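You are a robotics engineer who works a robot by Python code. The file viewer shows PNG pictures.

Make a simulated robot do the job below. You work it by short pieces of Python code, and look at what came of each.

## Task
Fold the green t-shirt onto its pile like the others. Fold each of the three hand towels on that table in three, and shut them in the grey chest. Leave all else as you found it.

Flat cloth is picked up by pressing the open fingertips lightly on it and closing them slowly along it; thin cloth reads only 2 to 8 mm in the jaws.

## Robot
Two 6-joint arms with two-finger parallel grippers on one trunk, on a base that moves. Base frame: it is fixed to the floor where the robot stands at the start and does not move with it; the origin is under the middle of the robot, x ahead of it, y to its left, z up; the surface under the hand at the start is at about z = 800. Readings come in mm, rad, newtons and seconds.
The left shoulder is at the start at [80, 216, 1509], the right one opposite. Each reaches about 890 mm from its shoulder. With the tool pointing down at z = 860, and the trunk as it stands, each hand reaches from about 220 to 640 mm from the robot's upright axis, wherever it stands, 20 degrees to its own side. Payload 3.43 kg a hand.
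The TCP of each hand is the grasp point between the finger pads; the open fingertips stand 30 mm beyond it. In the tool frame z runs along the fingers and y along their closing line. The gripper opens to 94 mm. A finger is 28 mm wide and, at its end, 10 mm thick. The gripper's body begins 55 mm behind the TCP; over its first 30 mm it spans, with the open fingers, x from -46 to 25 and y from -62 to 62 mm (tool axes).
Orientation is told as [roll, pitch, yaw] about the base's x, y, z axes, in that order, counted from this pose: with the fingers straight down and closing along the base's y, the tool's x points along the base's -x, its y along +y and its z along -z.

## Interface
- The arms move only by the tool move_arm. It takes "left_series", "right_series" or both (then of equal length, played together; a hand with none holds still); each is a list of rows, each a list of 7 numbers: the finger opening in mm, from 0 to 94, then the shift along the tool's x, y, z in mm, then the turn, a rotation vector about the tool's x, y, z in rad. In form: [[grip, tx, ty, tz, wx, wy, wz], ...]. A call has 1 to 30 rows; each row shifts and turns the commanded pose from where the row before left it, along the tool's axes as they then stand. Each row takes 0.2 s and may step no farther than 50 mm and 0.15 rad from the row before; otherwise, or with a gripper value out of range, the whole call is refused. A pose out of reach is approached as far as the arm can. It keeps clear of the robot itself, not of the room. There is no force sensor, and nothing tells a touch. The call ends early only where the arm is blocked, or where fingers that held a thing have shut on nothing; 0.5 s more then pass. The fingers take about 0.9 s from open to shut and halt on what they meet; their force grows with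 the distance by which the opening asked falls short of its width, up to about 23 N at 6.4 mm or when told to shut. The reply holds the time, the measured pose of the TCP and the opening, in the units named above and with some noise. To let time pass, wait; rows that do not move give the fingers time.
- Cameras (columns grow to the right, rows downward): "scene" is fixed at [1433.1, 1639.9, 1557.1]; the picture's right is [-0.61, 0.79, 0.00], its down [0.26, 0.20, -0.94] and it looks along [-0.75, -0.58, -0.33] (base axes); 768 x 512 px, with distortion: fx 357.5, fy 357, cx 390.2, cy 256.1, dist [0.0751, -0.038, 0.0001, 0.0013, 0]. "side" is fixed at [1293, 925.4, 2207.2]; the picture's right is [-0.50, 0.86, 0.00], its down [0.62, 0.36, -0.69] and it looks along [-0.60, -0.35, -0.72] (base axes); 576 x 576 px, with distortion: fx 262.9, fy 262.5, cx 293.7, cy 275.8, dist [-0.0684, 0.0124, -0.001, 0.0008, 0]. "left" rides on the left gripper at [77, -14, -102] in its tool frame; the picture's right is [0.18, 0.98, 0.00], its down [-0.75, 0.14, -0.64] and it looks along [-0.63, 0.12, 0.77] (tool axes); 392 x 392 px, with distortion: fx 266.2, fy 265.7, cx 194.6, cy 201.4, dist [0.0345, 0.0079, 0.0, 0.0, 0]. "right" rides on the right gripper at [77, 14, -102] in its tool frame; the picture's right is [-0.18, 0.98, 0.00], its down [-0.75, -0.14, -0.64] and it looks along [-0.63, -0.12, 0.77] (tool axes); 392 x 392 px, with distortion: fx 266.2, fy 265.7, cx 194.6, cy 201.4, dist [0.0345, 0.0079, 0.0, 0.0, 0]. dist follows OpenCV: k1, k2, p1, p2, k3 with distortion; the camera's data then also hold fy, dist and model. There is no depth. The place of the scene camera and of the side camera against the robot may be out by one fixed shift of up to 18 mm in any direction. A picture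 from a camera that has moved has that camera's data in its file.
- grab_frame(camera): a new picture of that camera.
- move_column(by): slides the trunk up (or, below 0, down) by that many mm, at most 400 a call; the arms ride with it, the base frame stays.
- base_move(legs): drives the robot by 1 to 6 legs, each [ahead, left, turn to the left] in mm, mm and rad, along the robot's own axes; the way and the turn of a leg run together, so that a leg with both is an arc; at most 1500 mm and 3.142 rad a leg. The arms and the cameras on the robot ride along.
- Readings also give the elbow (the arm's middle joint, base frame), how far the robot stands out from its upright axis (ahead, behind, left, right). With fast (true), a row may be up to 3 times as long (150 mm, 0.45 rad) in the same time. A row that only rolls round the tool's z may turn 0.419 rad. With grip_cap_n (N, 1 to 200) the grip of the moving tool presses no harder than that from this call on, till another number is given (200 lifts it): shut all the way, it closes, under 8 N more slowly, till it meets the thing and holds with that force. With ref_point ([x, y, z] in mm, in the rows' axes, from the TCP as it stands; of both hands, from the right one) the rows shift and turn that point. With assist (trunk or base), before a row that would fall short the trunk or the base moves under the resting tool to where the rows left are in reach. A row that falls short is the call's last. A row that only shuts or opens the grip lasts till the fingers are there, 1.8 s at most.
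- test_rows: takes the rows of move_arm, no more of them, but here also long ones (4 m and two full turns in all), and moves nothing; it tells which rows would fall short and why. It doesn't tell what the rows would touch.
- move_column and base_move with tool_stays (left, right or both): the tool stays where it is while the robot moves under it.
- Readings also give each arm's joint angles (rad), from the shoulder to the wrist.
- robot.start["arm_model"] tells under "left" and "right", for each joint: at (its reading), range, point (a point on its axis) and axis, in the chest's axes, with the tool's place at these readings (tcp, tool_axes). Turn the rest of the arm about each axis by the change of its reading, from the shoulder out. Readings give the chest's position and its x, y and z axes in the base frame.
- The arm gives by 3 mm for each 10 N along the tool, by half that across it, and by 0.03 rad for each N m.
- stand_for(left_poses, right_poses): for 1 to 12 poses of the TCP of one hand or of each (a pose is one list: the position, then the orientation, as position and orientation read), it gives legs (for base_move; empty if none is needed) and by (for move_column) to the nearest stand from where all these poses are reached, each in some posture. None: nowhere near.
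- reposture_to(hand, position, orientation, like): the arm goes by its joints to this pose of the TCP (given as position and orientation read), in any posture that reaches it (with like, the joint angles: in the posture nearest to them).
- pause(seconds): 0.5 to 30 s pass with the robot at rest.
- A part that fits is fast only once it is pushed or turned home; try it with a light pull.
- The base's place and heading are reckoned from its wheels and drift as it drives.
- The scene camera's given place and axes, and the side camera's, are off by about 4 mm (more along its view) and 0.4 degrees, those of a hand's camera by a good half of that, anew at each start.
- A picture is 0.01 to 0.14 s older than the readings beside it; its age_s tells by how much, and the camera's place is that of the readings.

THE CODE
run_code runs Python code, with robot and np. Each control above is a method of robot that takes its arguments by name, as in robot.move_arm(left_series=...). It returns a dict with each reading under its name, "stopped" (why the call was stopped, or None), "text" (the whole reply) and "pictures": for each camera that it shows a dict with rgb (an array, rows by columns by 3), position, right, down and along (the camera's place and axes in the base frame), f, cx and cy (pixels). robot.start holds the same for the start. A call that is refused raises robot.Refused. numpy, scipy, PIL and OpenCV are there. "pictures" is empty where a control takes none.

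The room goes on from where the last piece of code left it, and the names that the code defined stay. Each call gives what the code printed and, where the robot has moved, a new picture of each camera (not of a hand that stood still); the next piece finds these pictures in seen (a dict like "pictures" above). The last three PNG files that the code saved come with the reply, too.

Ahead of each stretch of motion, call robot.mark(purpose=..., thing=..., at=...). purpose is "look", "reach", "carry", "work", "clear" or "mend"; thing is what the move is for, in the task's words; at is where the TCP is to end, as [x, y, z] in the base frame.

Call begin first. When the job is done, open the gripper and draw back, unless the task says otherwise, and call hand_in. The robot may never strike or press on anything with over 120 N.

Request:
begin()

```text
The code runs in /workdir/runs/start0.
time: 0.0
left_position: [510.7, -38.3, 1063.1]
left_orientation: [0.002, 0.0, 0.002]
left_grip_width: 94.1
left_joint angles: [-0.532, 0.442, 0.0, 1.471, -0.002, -1.913, 0.534]
left_elbow: [242.0, 120.0, 1197.0]
right_position: [405.3, -508.6, 1066.4]
right_orientation: [0.0, 0.0, 0.0]
right_grip_width: 94.1
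right_joint angles: [0.733, 0.276, 0.0, 1.735, 0.0, -2.011, -0.733]
right_elbow: [180.0, -306.0, 1170.0]
trunk travel left (down, up): [-840.0, 0.0]
robot x, y, heading: [1.9, -0.3, 0.001]
stands out: [560.0, 330.0, 310.0, 570.0]
chest position: [0.3, -0.2, 1508.4]
chest axes: [[1.0, 0.0, -0.0002], [0.0, 1.0, 0.0001], [0.0002, -0.0001, 1.0]]
at 0 s; pictures: scene, right, left, side
```

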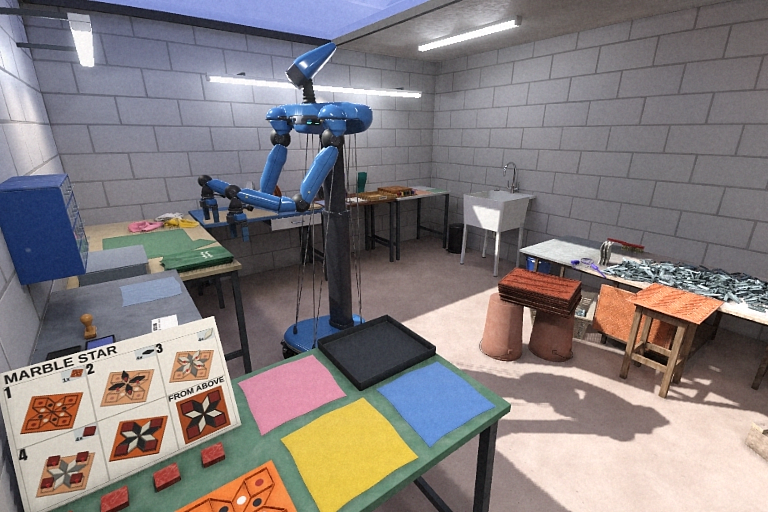

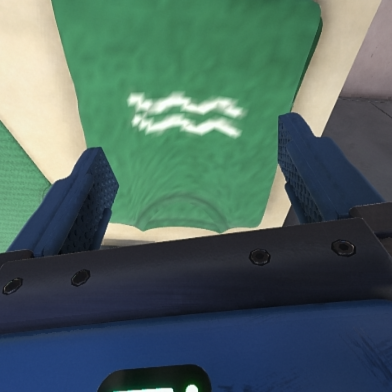

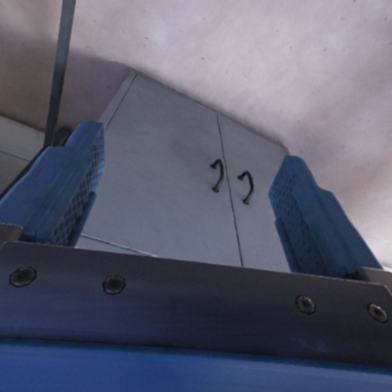

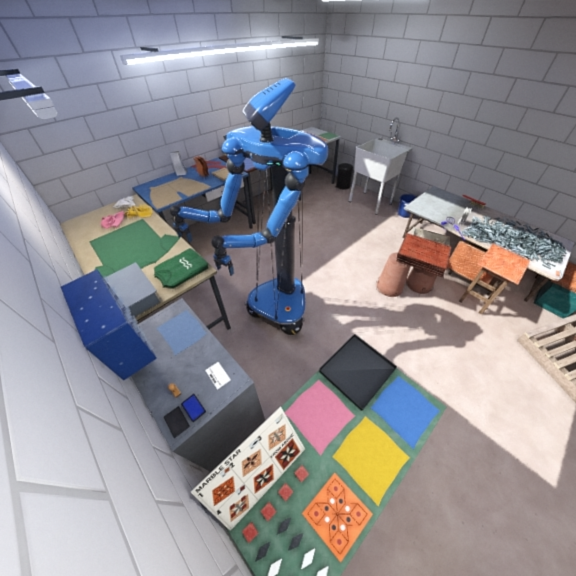

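```python
from PIL import Image
import cv2, json
S=robot.start
print(S.keys())
for k,v in S['pictures'].items():
    print(k,{a:(b if a!='rgb' else b.shape) for a,b in v.items()})
print(json.dumps(S['arm_model'],default=lambda o: np.asarray(o).tolist()))
def crop(img,x0,y0,x1,y1,s,name):
    im=Image.fromarray(img[y0:y1,x0:x1]).resize(((x1-x0)*s,(y1-y0)*s),Image.BICUBIC); im.save(name)
crop(S['pictures']['side']['rgb'],50,170,250,350,5,'a.png')
crop(S['pictures']['scene']['rgb'],50,180,270,320,5,'b.png')
```

```text
dict_keys(['stopped', 'text', 'time', 'left_position', 'left_orientation', 'left_grip_width', 'left_joint angles', 'left_elbow', 'right_position', 'right_orientation', 'right_grip_width', 'right_joint angles', 'right_elbow', 'trunk travel left (down, up)', 'robot x, y, heading', 'stands out', 'chest position', 'chest axes', 'pictures', 'arm_model'])
scene {'position': array([1433.1, 1639.9, 1557.1]), 'right': array([-0.6094,  0.7929,  0.    ]), 'down': array([ 0.262 ,  0.2014, -0.9438]), 'along': array([-0.7483, -0.5752, -0.3304]), 'f': 357.5, 'cx': 390.2, 'cy': 256.1, 'fy': 357.0, 'dist': array([ 0.0751, -0.038 ,  0.0001,  0.0013,  0.    ]), 'model': 'radial', 'age_s': 0.04, 'rgb': (512, 768, 3)}
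right {'position': array([ 328.6, -495.3, 1167.6]), 'right': array([0.1854, 0.9826, 0.001 ]), 'down': array([ 0.7531, -0.1427,  0.6422]), 'along': array([ 0.6312, -0.1184, -0.7665]), 'f': 266.2, 'cx': 194.6, 'cy': 201.4, 'fy': 265.7, 'dist': array([0.0345, 0.0079, 0.    , 0.    , 0.    ]), 'model': 'radial', 'age_s': 0.041, 'rgb': (392, 392, 3)}
left {'position': array([ 433.8,  -52.5, 1165.3]), 'right': array([-0.1846,  0.9828,  0.0025]), 'down': array([0.7535, 0.14  , 0.6424]), 'along': array([ 0.631 ,  0.1205, -0.7663]), 'f': 266.2, 'cx': 194.6, 'cy': 201.4, 'fy': 265.7, 'dist': array([0.0345, 0.0079, 0.    , 0.    , 0.    ]), 'model': 'radial', 'age_s': 0.025, 'rgb': (392, 392, 3)}
side {'position': array([1293. ,  925.4, 2207.2]), 'right': array([-0.5021,  0.8648,  0.    ]), 'down': array([ 0.6233,  0.3619, -0.6932]), 'along': array([-0.5995, -0.3481, -0.7207]), 'f': 262.9, 'cx': 293.7, 'cy': 275.8, 'fy': 262.5, 'dist': array([-0.0684,  0.0124, -0.001 ,  0.0008,  0.    ]), 'model': 'radial', 'age_s': 0.04, 'rgb': (576, 576, 3)}
{"left": {"at": [-0.53302, 0.44139, 0.0, 1.47149, -0.00105, -1.91358, 0.53425], "range": [[-1.8675, 1.8675], [-1.15192, 2.16421], [0.0, 0.0], [0.03491, 2.56563], [-2.86234, 2.86234], [-2.00713, 2.00713], [-3.00197, 3.00197]], "point": [[79.7, 215.8, 102.1], [79.7, 215.8, 0.2], [119.7, 192.2, -98.1], [241.9, 120.1, -311.6], [335.1, 65.1, -312.4], [510.3, -38.2, -239.9], [510.3, -38.1, -309.9]], "axis": [[-0.0002, 0.0001, 1.0], [-0.5081, -0.8613, 0.0], [0.0, 0.0, 0.0], [-0.5081, -0.8613, 0.0], [-0.8113, 0.4787, -0.3356], [-0.5078, -0.8614, -0.0009], [-0.0001, -0.001, 1.0]], "slides": [false, false, false, false, false, false, false], "tcp": [510.3, -38.0, -444.9], "tool_axes": [[-1.0, -0.0015, -0.0001], [-0.0015, 1.0, 0.001], [0.0001, 0.001, -1.0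]]}, "right": {"at": [0.73321, 0.27576, 0.0, 1.73503, -0.00017, -2.01027, -0.73304], "range": [[-1.8675, 1.8675], [-1.15192, 2.16421], [0.0, 0.0], [0.03491, 2.56563], [-2.86234, 2.86234], [-2.00713, 2.00713], [-3.00197, 3.00197]], "point": [[79.7, -215.4, 102.1], [79.7, -215.4, 0.3], [101.7, -235.3, -104.4], [179.5, -305.4, -338.4], [259.6, -377.5, -328.6], [404.7, -508.2, -236.5], [404.7, -508.3, -306.5]], "axis": [[0.0002, -0.0001, -1.0], [-0.6693, -0.743, -0.0001], [0.0, 0.0, 0.0], [-0.6693, -0.743, -0.0001], [0.6721, -0.6055, 0.4261], [-0.6694, -0.7429, 0.0001], [0.0005, -0.0006, -1.0]], "slides": [false, false, false, false, false, false, false], "tcp": [404.8, -508.3, -441.5], "tool_axes": [[-1.0, 0.0004, -0.0005], [0.0004, 1.0, -0.0006], [0.0005, -0.0006, -1.0]]}}
at 0 s; pictures: a.png, b.png
```

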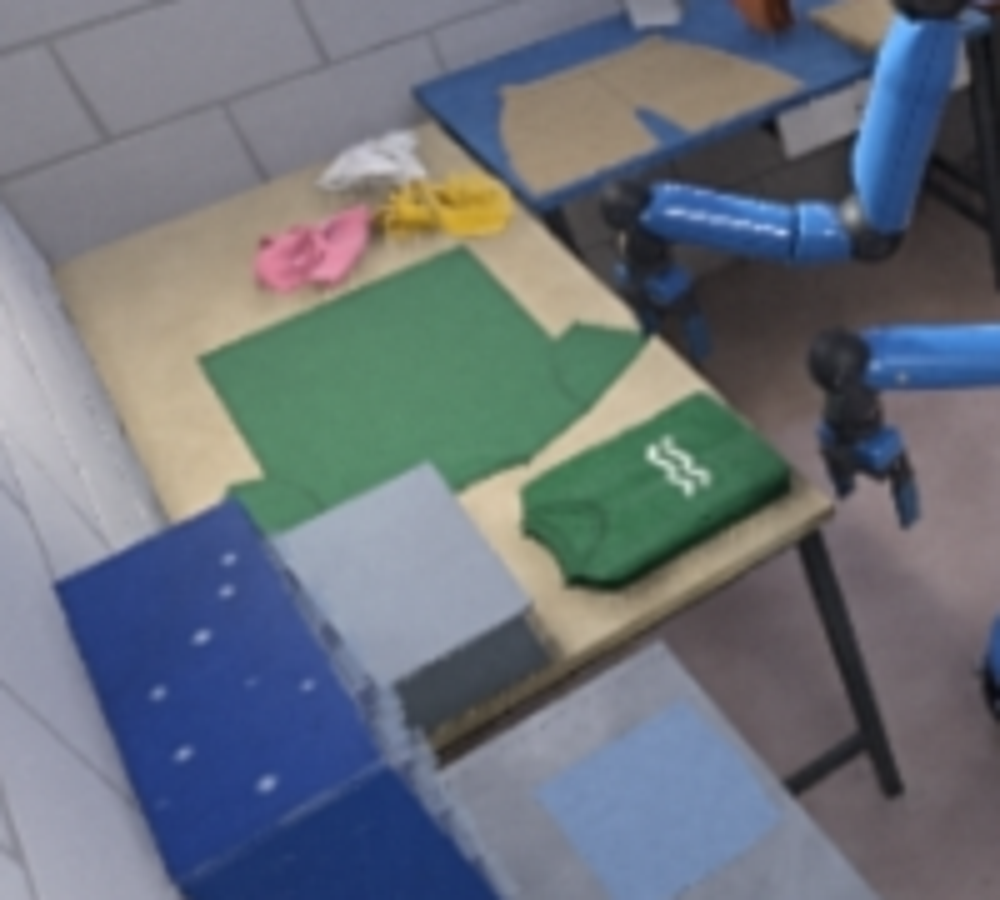

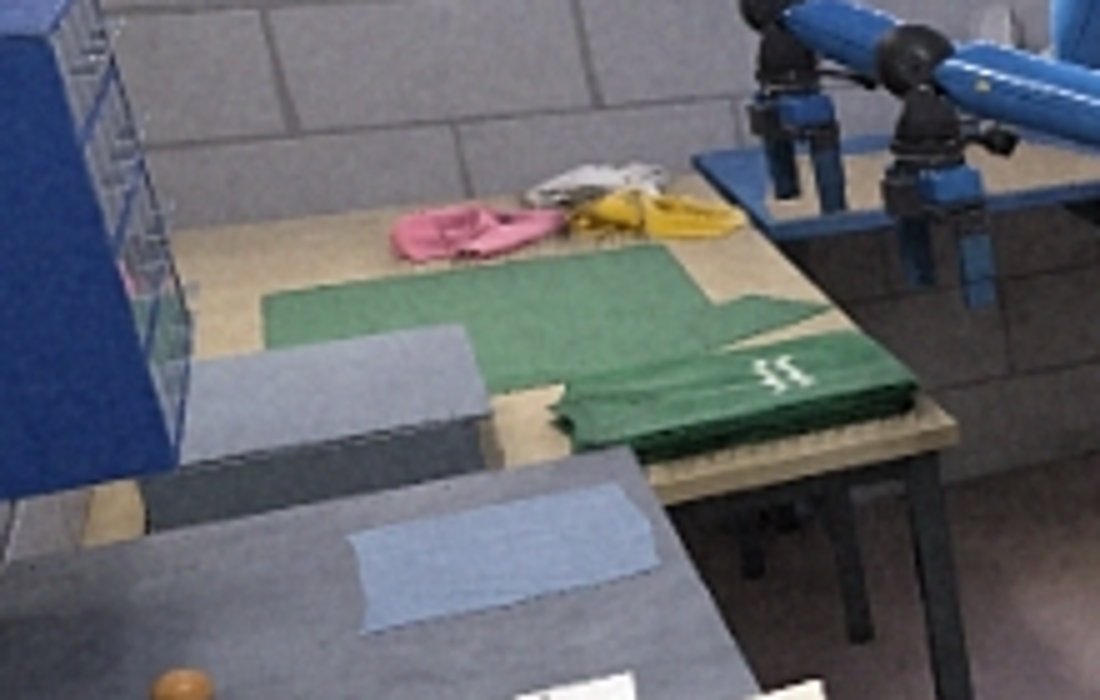

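```python
def K(c): return np.array([[c['f'],0,c['cx']],[0,c.get('fy',c['f']),c['cy']],[0,0,1.]])
def Rm(c):
    R=np.array([c['right'],c['down'],c['along']],float)
    u,s,vt=np.linalg.svd(R); return u@vt
def proj(c,P):
    P=np.asarray(P,float); sh=P.shape[:-1]
    Q=(P.reshape(-1,3)-c['position'])@Rm(c).T
    z=Q[:,2].copy(); z[z<1]=np.nan
    x=Q[:,0]/z;y=Q[:,1]/z
    k1,k2,p1,p2,k3=c['dist']; r2=x*x+y*y
    d=1+k1*r2+k2*r2**2+k3*r2**3
    xd=x*d+2*p1*x*y+p2*(r2+2*x*x); yd=y*d+p1*(r2+2*y*y)+2*p2*x*y
    uv=np.stack([c['f']*xd+c['cx'],c['fy']*yd+c['cy']],-1)
    uv[r2>3]=np.nan
    return uv.reshape(sh+(2,))
def ray(c,uv):
    p=cv2.undistortPointsIter(np.array(uv,float).reshape(-1,1,2),K(c),np.array(c['dist'],float),None,None,(3,50,1e-9)).reshape(-1,2)
    d=np.c_[p,np.ones(len(p))]@Rm(c)
    return d/np.linalg.norm(d,axis=1,keepdims=True)
def onz(c,uv,z):
    d=ray(c,uv); t=(z-c['position'][2])/d[:,2]
    return c['position']+d*t[:,None]
def tri(obs):
    A=np.zeros((3,3));b=np.zeros(3);L=[]
    for c,uv in obs:
        d=ray(c,[uv])[0]; M=np.eye(3)-np.outer(d,d); A+=M;b+=M@c['position'];L.append((M,c['position']))
    p=np.linalg.solve(A,b); return p,[float(np.linalg.norm(M@(p-o))) for M,o in L]
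def grab(cam,n=1):
    ims=[]
    for i in range(n):
        r=robot.grab_frame(camera=cam); c=dict(r['pictures'][cam]); ims.append(c['rgb'].astype(float))
    c['rgb']=np.clip(np.mean(ims,0)+.5,0,255).astype(np.uint8); return c
def ortho(c,z,xr,yr,s=1.0,name=None,grid=100,pts=None,polys=None):
    # up = +x, left = +y ; s px per mm
    H=int((xr[1]-xr[0])*s);W=int((yr[1]-yr[0])*s)
    X=xr[1]-(np.arange(H)+.5)/s;Y=yr[1]-(np.arange(W)+.5)/s
    P=np.stack(list(np.meshgrid(X,Y,indexing='ij'))+[np.full((H,W),float(z))],-1)
    uv=np.nan_to_num(proj(c,P),nan=-100).astype(np.float32)
    im=cv2.remap(c['rgb'],uv[...,0],uv[...,1],cv2.INTER_CUBIC)
    raw=im.copy()
    if name:
        f=lambda x,y:(int(round((yr[1]-y)*s)),int(round((xr[1]-x)*s)))
        ov=im.copy()
        if grid:
            for x in range(int(np.ceil(xr[0]/grid))*grid,int(xr[1])+1,grid):
                cv2.line(ov,f(x,yr[0]),f(x,yr[1]),(255,255,255),1)
            for y in range(int(np.ceil(yr[0]/grid))*grid,int(yr[1])+1,grid):
                cv2.line(ov,f(xr[0],y),f(xr[1],y),(255,255,255),1)
            im=cv2.addWeighted(ov,.3,im,.7,0)
            for x in range(int(np.ceil(xr[0]/grid))*grid,int(xr[1])+1,grid):
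                cv2.putText(im,str(x),(2,f(x,0)[1]-2),0,.4,(255,0,0),1,cv2.LINE_AA)
            for y in range(int(np.ceil(yr[0]/grid))*grid,int(yr[1])+1,grid):
                cv2.putText(im,str(y),(f(0,y)[0]+2,12),0,.4,(255,0,0),1,cv2.LINE_AA)
        for p in (pts if pts is not None else []): cv2.circle(im,f(p[0],p[1]),4,(255,0,255),1,cv2.LINE_AA)
        for pl in (polys if polys is not None else []): cv2.polylines(im,[np.array([f(p[0],p[1]) for p in pl])],True,(255,0,255),1,cv2.LINE_AA)
        Image.fromarray(im).save(name)
    return raw
side0=grab('side',16); scene0=grab('scene',16); right0=grab('right',8); left0=grab('left',8)
ortho(side0,800,(100,1400),(-1900,100),0.6,'a.png')
ortho(scene0,800,(100,1400),(-1900,100),0.6,'b.png')
ortho(right0,800,(100,1400),(-1900,100),0.6,'c.png')
```

```text
at 0 s; pictures: a.png, b.png, c.png
```

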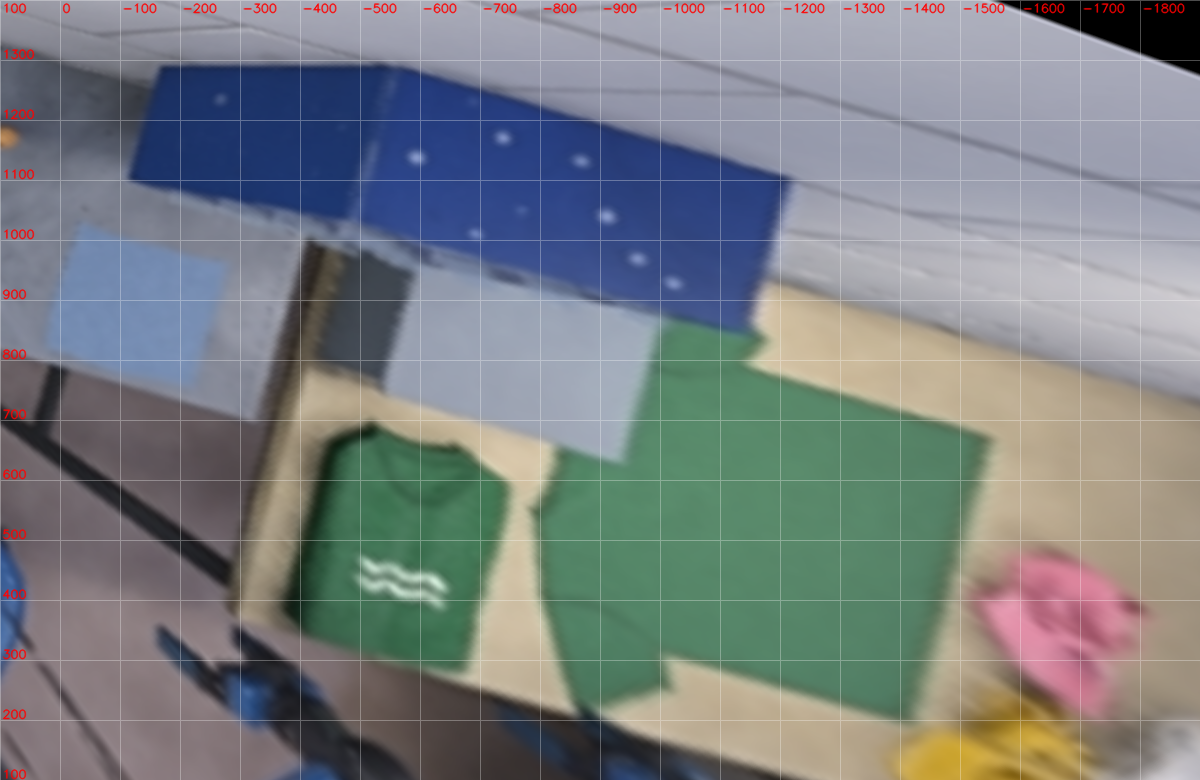

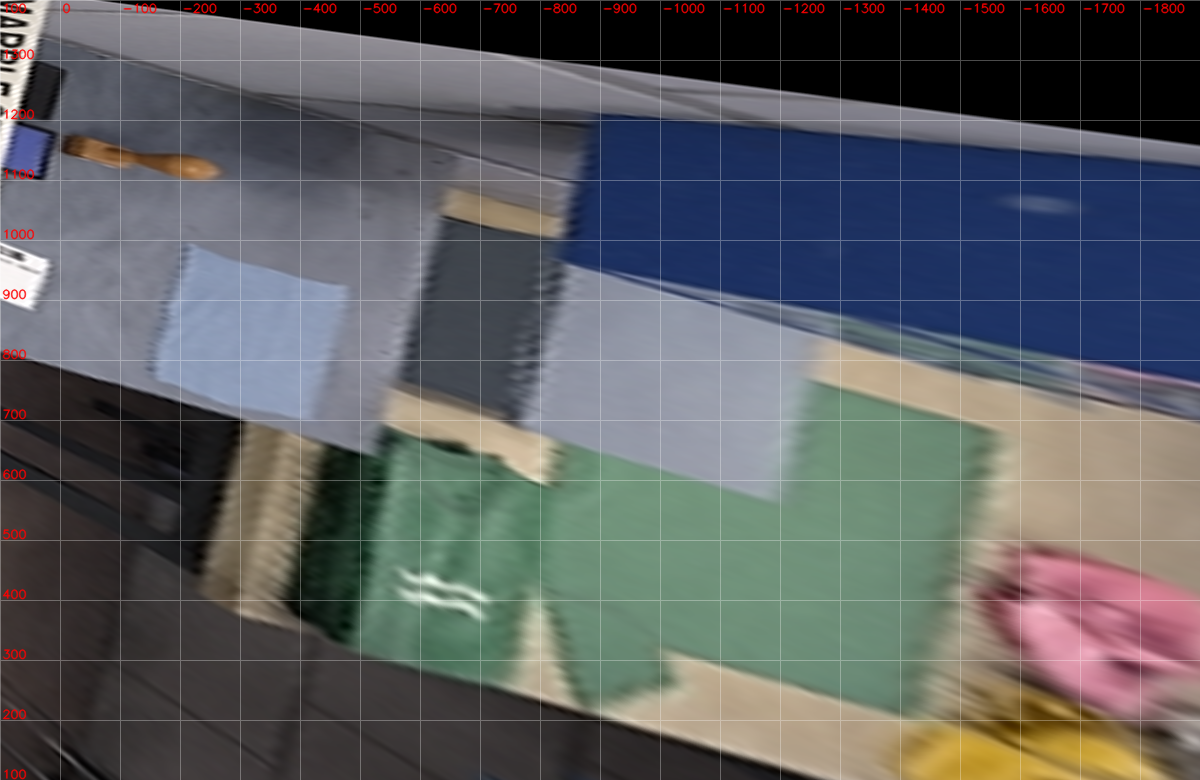

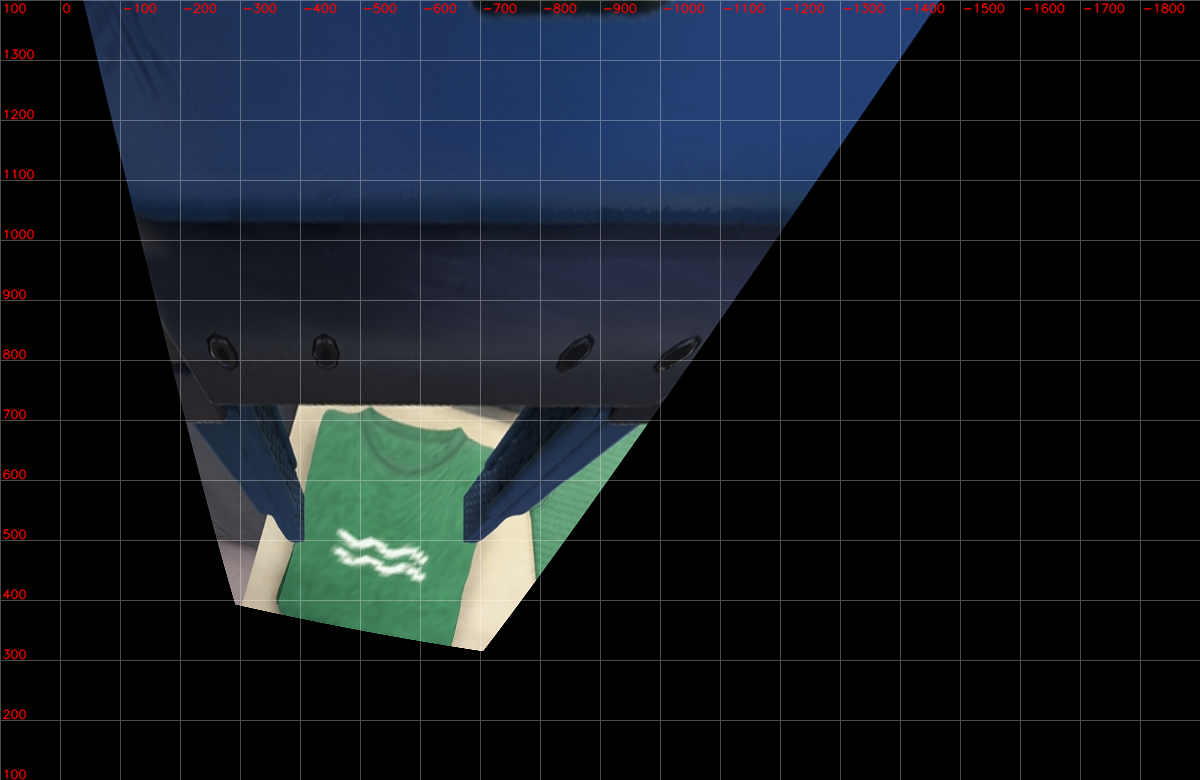

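```python
def cropg(img,x0,y0,x1,y1,s,name,g=10):
    im=cv2.resize(img[y0:y1,x0:x1],None,fx=s,fy=s,interpolation=cv2.INTER_CUBIC)
    if g:
        for x in range((x0+g-1)//g*g,x1,g):
            X=int((x-x0+.5)*s); cv2.line(im,(X,0),(X,8),(255,0,0),1); cv2.putText(im,str(x),(X-10,20),0,.35,(255,0,0),1,cv2.LINE_AA)
        for y in range((y0+g-1)//g*g,y1,g):
            Y=int((y-y0+.5)*s); cv2.line(im,(0,Y),(8,Y),(255,0,0),1); cv2.putText(im,str(y),(10,Y+4),0,.35,(255,0,0),1,cv2.LINE_AA)
    Image.fromarray(im).save(name)
cropg(side0['rgb'],50,180,230,330,7,'a.png')
cropg(scene0['rgb'],60,200,250,310,7,'b.png')
cropg(right0['rgb'],0,0,392,280,3,'c.png',20)
```

```text
at 0 s; pictures: a.png, b.png, c.png
```

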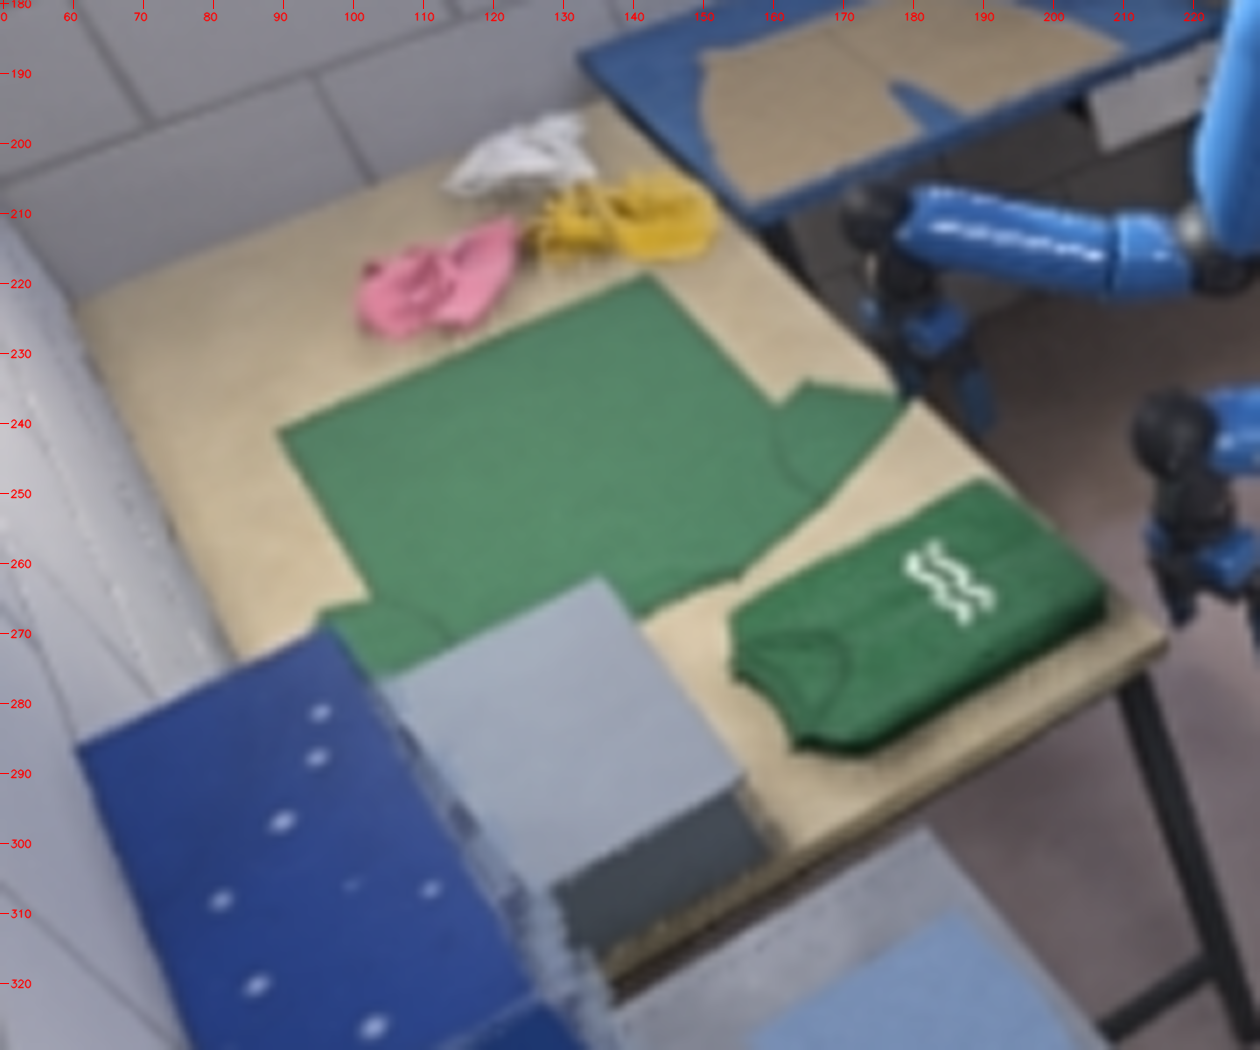

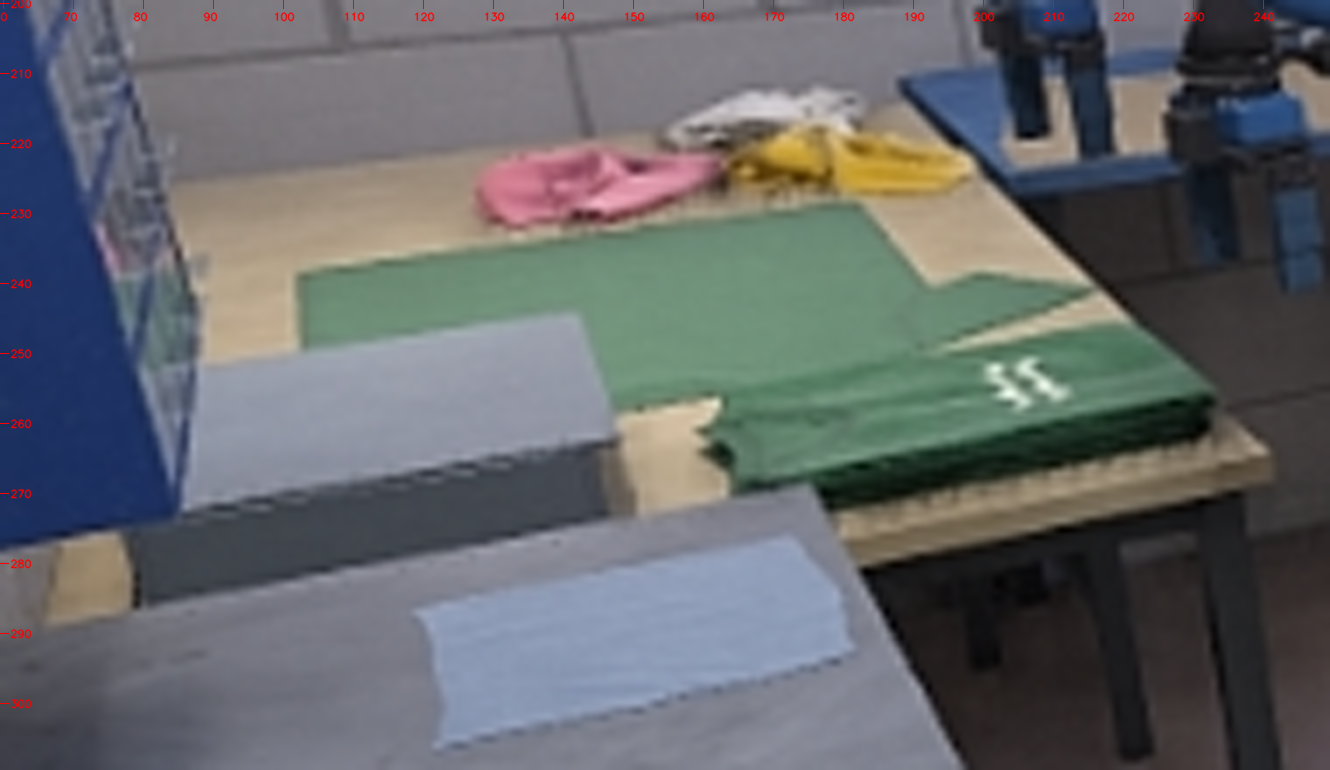

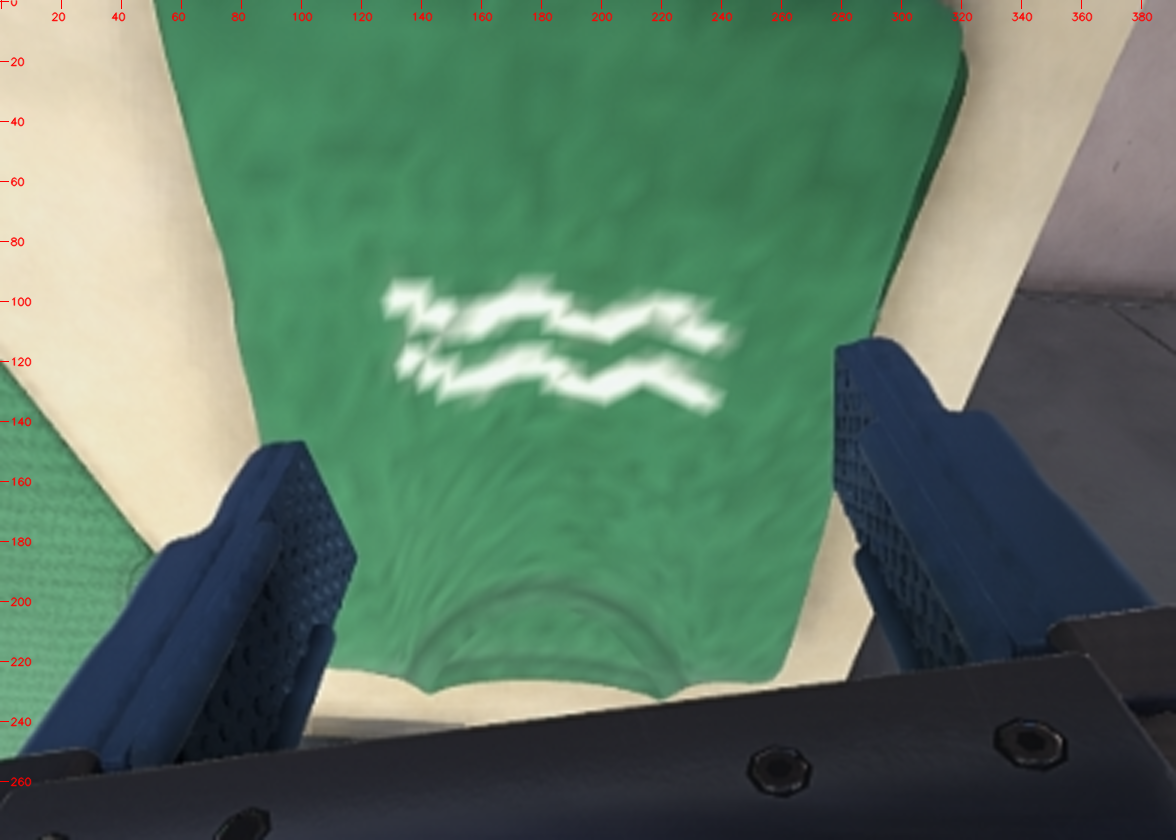

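```python
np.set_printoptions(precision=1,suppress=True,linewidth=160)
sd=lambda X,Y:(50+X/7-.5,180+Y/7-.5)
sc=lambda X,Y:(60+X/7-.5,200+Y/7-.5)
rt=lambda X,Y:(X/3-.5,Y/3-.5)
for n,o in dict(tabNL=[(side0,sd(1167,637)),(scene0,sc(1270,450))],hemN=[(side0,sd(650,272)),(scene0,sc(862,202))],hemF=[(side0,sd(277,430)),(scene0,sc(298,273))],
 lidNR=[(side0,sd(598,575)),(scene0,sc(580,313))],lidNL=[(side0,sd(745,775)),(scene0,sc(617,438))],
 logo=[(side0,sd(950,582)),(scene0,sc(1027,385)),(right0,rt(565,345))],
 neckR=[(side0,sd(732,672)),(scene0,sc(700,432)),(right0,rt(430,694))],
 sleevetip=[(side0,sd(908,398)),(scene0,sc(1097,291))],sleeve2=[(side0,sd(806,379)),(scene0,sc(980,271))],
 blueNL=[(side0,sd(578,60)),(scene0,sc(900,80))],cabcorner=[(side0,sd(925,826)),(scene0,sc(812,485))]).items():
    print(n,*tri(o))
for n,p in dict(tabNL=(1167,637),tabNR=(600,102),tabFR=(72,303),back=(235,665),front=(850,325),left=(600,975),hemN=(650,272),hemF=(277,430),pitN=(778,405),pitF=(371,600)).items():
    print(n,onz(side0,[sd(*p)],800))
```

```text
tabNL [ 376.5 -289.6  804.7] [2.4621630626910154, 2.4621630626910096]
hemN [  195.3 -1416.7   799.7] [3.534056925685718, 3.534056925685597]
hemF [  676.8 -1548.5   803.1] [6.711262909851762, 6.711262909851436]
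lidNR [ 679.1 -803.   902.6] [2.2347743311712525, 2.234774331171193]
lidNL [ 789.1 -429.2  905.3] [3.1092720583119813, 3.1092720583118023]
logo [ 455.7 -527.6  836.8] [3.8117698700780815, 2.974087787244272, 2.0304700407910703]
neckR [ 663.1 -653.3  821.8] [4.79147865708637, 1.6722960754482186, 3.3594852042009817]
sleevetip [ 213.6 -874.5  797.9] [2.623180100704534, 2.6231801007047877]
sleeve2 [  259.4 -1012.9   805.5] [4.537062115536419, 4.537062115536292]
blueNL [ -149.1 -2066.8   798.4] [5.717231378961847, 5.7172313789617135]
cabcorner [ 741.2 -236.7  898.7] [2.69352017005466, 2.693520170054641]
tabNL [[ 370.8 -293.2  800. ]]
tabNR [[  -81.8 -1905.3   800. ]]
tabFR [[  656.7 -2115.4   800. ]]
back [[  937.1 -1181.3   800. ]]
front [[  139.4 -1062.9   800. ]]
left [[ 985.8 -457.6  800. ]]
hemN [[  191.8 -1416.    800. ]]
hemF [[  668.7 -1553.    800. ]]
pitN [[  305.8 -1008.5   800. ]]
pitF [[  792.7 -1140.2   800. ]]
at 0 s; pictures: none, as the robot has not moved
```

```python
TH=np.radians(-15.7); TO=np.array([372.,-292.,0])
def Rz(a): return np.array([[np.cos(a),-np.sin(a),0],[np.sin(a),np.cos(a),0],[0,0,1.]])
def T2B(p): return np.asarray(p,float)@Rz(TH).T+TO
def B2T(p): return (np.asarray(p,float)-TO)@Rz(TH)
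def camT(c):
    d=dict(c); d['position']=B2T(c['position'])
    for k in ('right','down','along'): d[k]=np.asarray(c[k])@Rz(TH)
    return d
sideT=camT(side0); sceneT=camT(scene0); rightT=camT(right0)
ortho(sideT,800,(-200,900),(-1900,200),0.65,'a.png')
ortho(sideT,835,(-50,500),(-450,50),1.6,'b.png',50)
ortho(rightT,835,(-50,500),(-450,50),1.6,'c.png',50)
print(B2T([0,0,0]),B2T([[679,-803,903],[789,-429,905],[741,-237,899],[-149,-2067,800]]))
```

```text
[-437.1  180.4    0. ] [[  433.8  -408.9   903. ]
 [  438.5   -19.    905. ]
 [  340.4   152.8   899. ]
 [  -21.2 -1849.8   800. ]]
at 0 s; pictures: a.png, b.png, c.png
```

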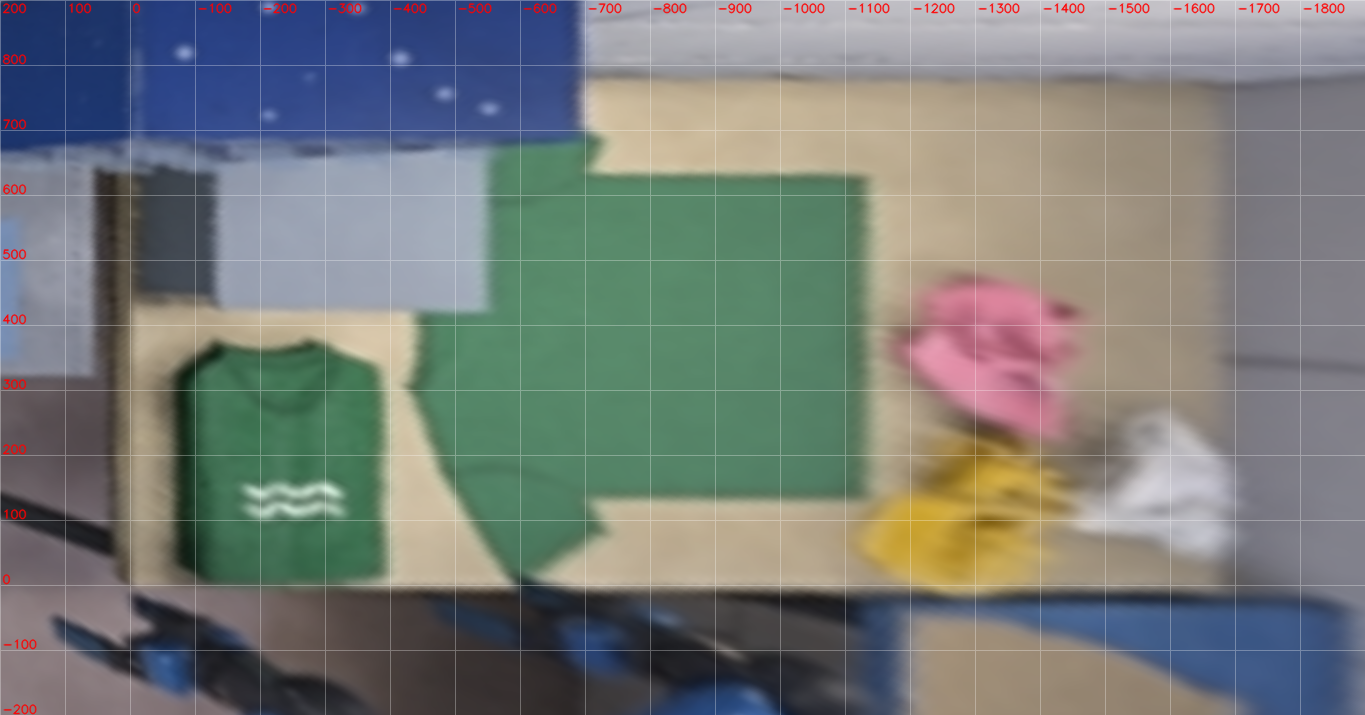

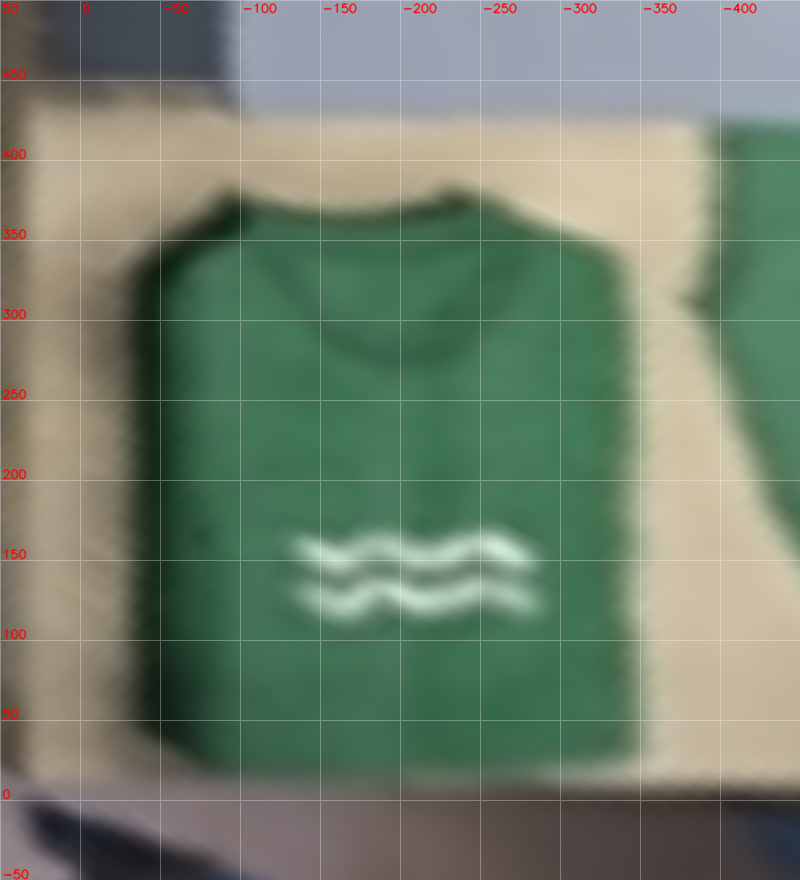

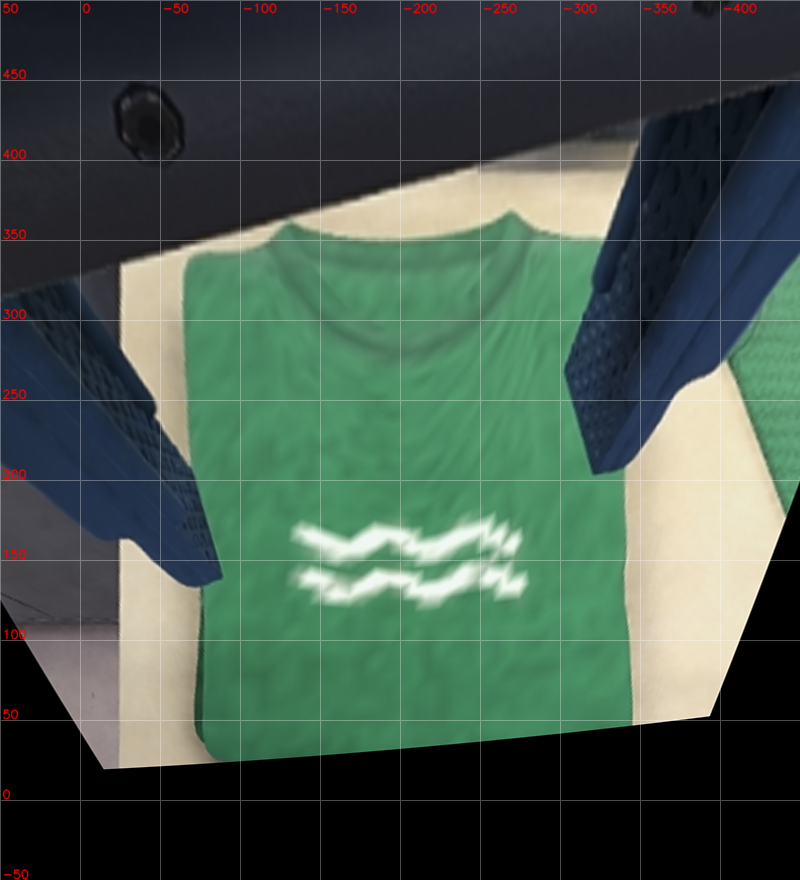

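```python
cropg(scene0['rgb'],170,30,430,380,3,'a.png',20)
cropg(side0['rgb'],130,70,370,350,4,'b.png',20)
ortho(sideT,100,(-1200,500),(-1700,700),0.5,'c.png')
```

```text
at 0 s; pictures: a.png, b.png, c.png
```

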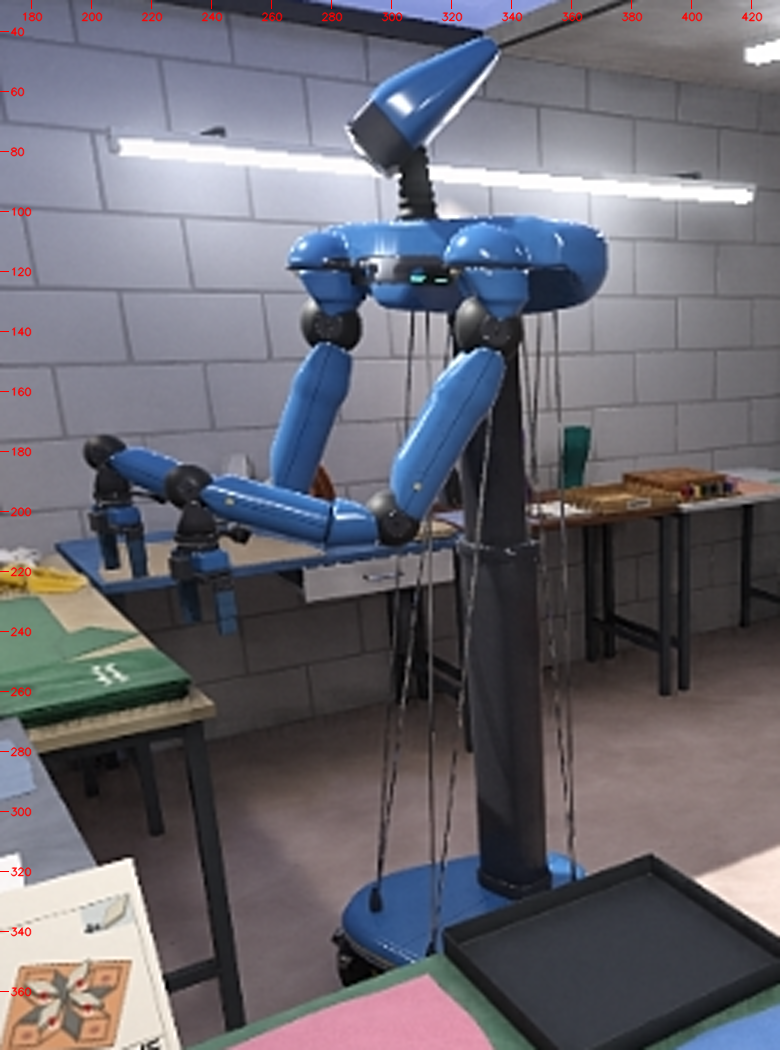

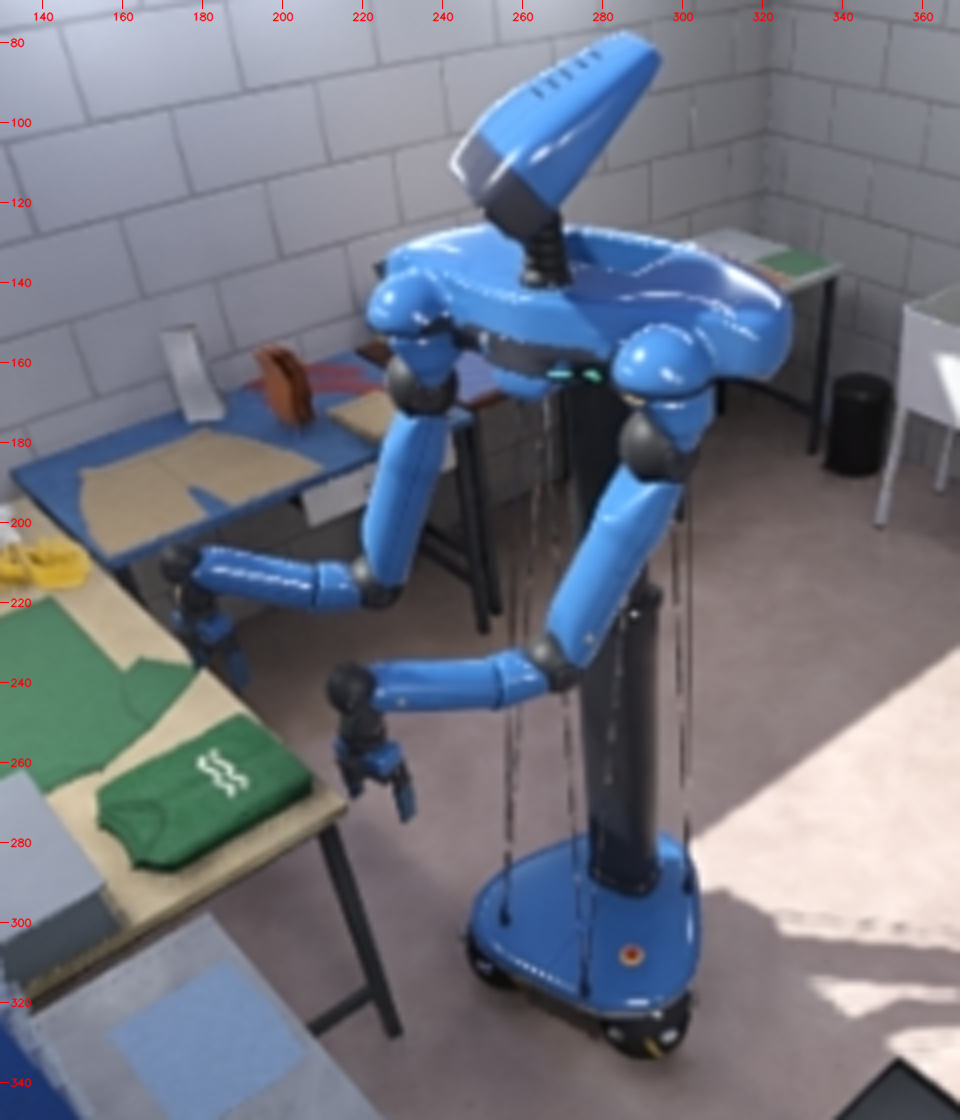

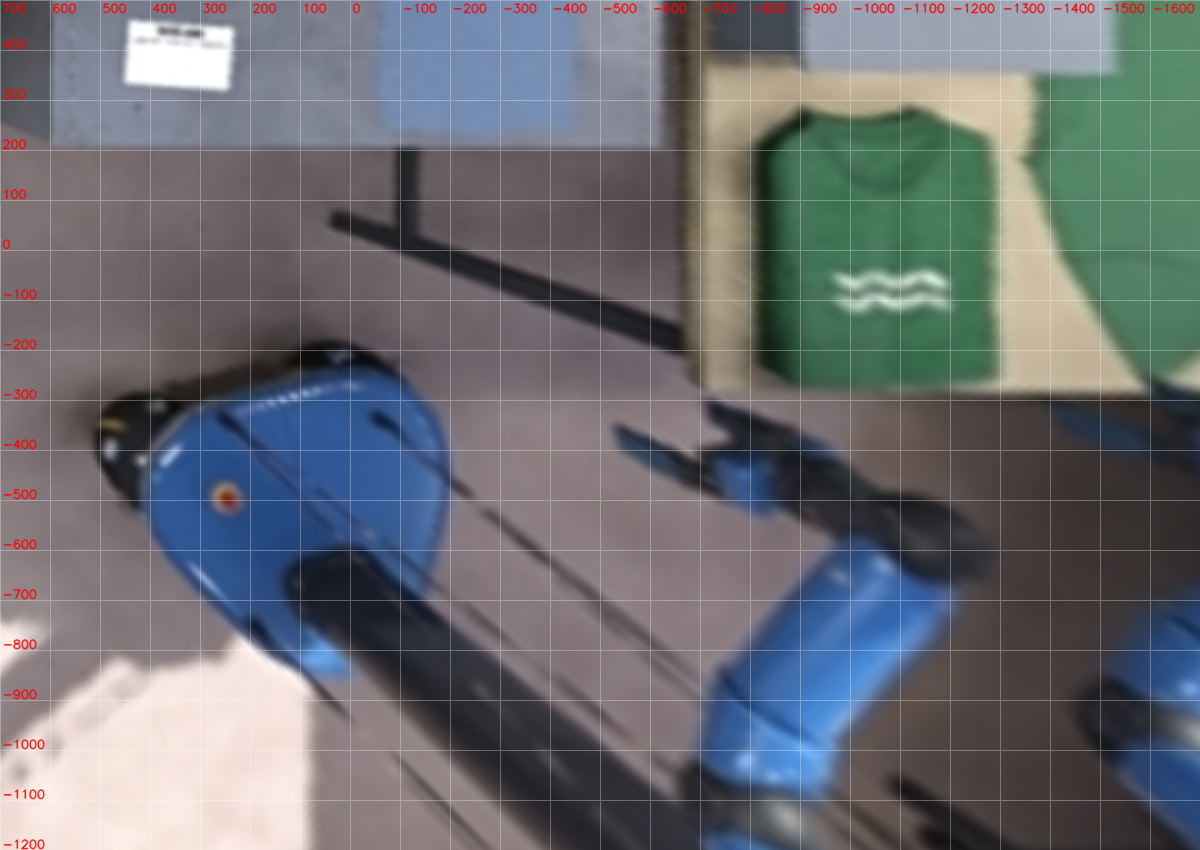

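```python
sc2=lambda X,Y:(170+X/3-.5,30+Y/3-.5); sd2=lambda X,Y:(130+X/4-.5,70+Y/4-.5)
for n,a,b in [('A',(376,908),(505,921)),('B',(433,955),(584,995)),('col',(515,885),(623,880)),('wheelR',(355,975),(487,972)),('collar',(500,550),(625,600))]:
    print(n,*tri([(scene0,sc2(*a)),(side0,sd2(*b))]))
for n,p in dict(blueNear=(112,558),blue2=(470,425)).items(): print(n,B2T(onz(side0,[sd2(*p)],800)))
for n,p in dict(leg=(393,1035),bleg=(485,632)).items(): print(n,B2T(onz(side0,[sd2(*p)],0)))
ortho(side0,220,(-400,400),(-400,400),1,'a.png',50)
ortho(sideT,800,(-1400,300),(-2000,-300),0.55,'b.png')
ortho(camT(left0),900,(100,800),(0,800),1,'c.png')
```

```text
A [ 137.4 -162.9  270.3] [4.709303941864368, 4.709303941864365]
B [235.  132.2 313. ] [4.027914610395573, 4.0279146103955155]
col [-118.9   10.9  267.9] [0.654070956765612, 0.6540709567658157]
wheelR [ 188.5 -198.3  106.5] [1.252499287486433, 1.252499287486376]
collar [-119.    28.3 1074.9] [8.331665692542394, 8.33166569254254]
blueNear [[  -49.5 -1185.7   800. ]]
blue2 [[-1141.2 -1128.7   800. ]]
leg [[ 43.3 -39.3   0. ]]
bleg [[-1148.2 -1212.1     0. ]]
at 0 s; pictures: a.png, b.png, c.png
```

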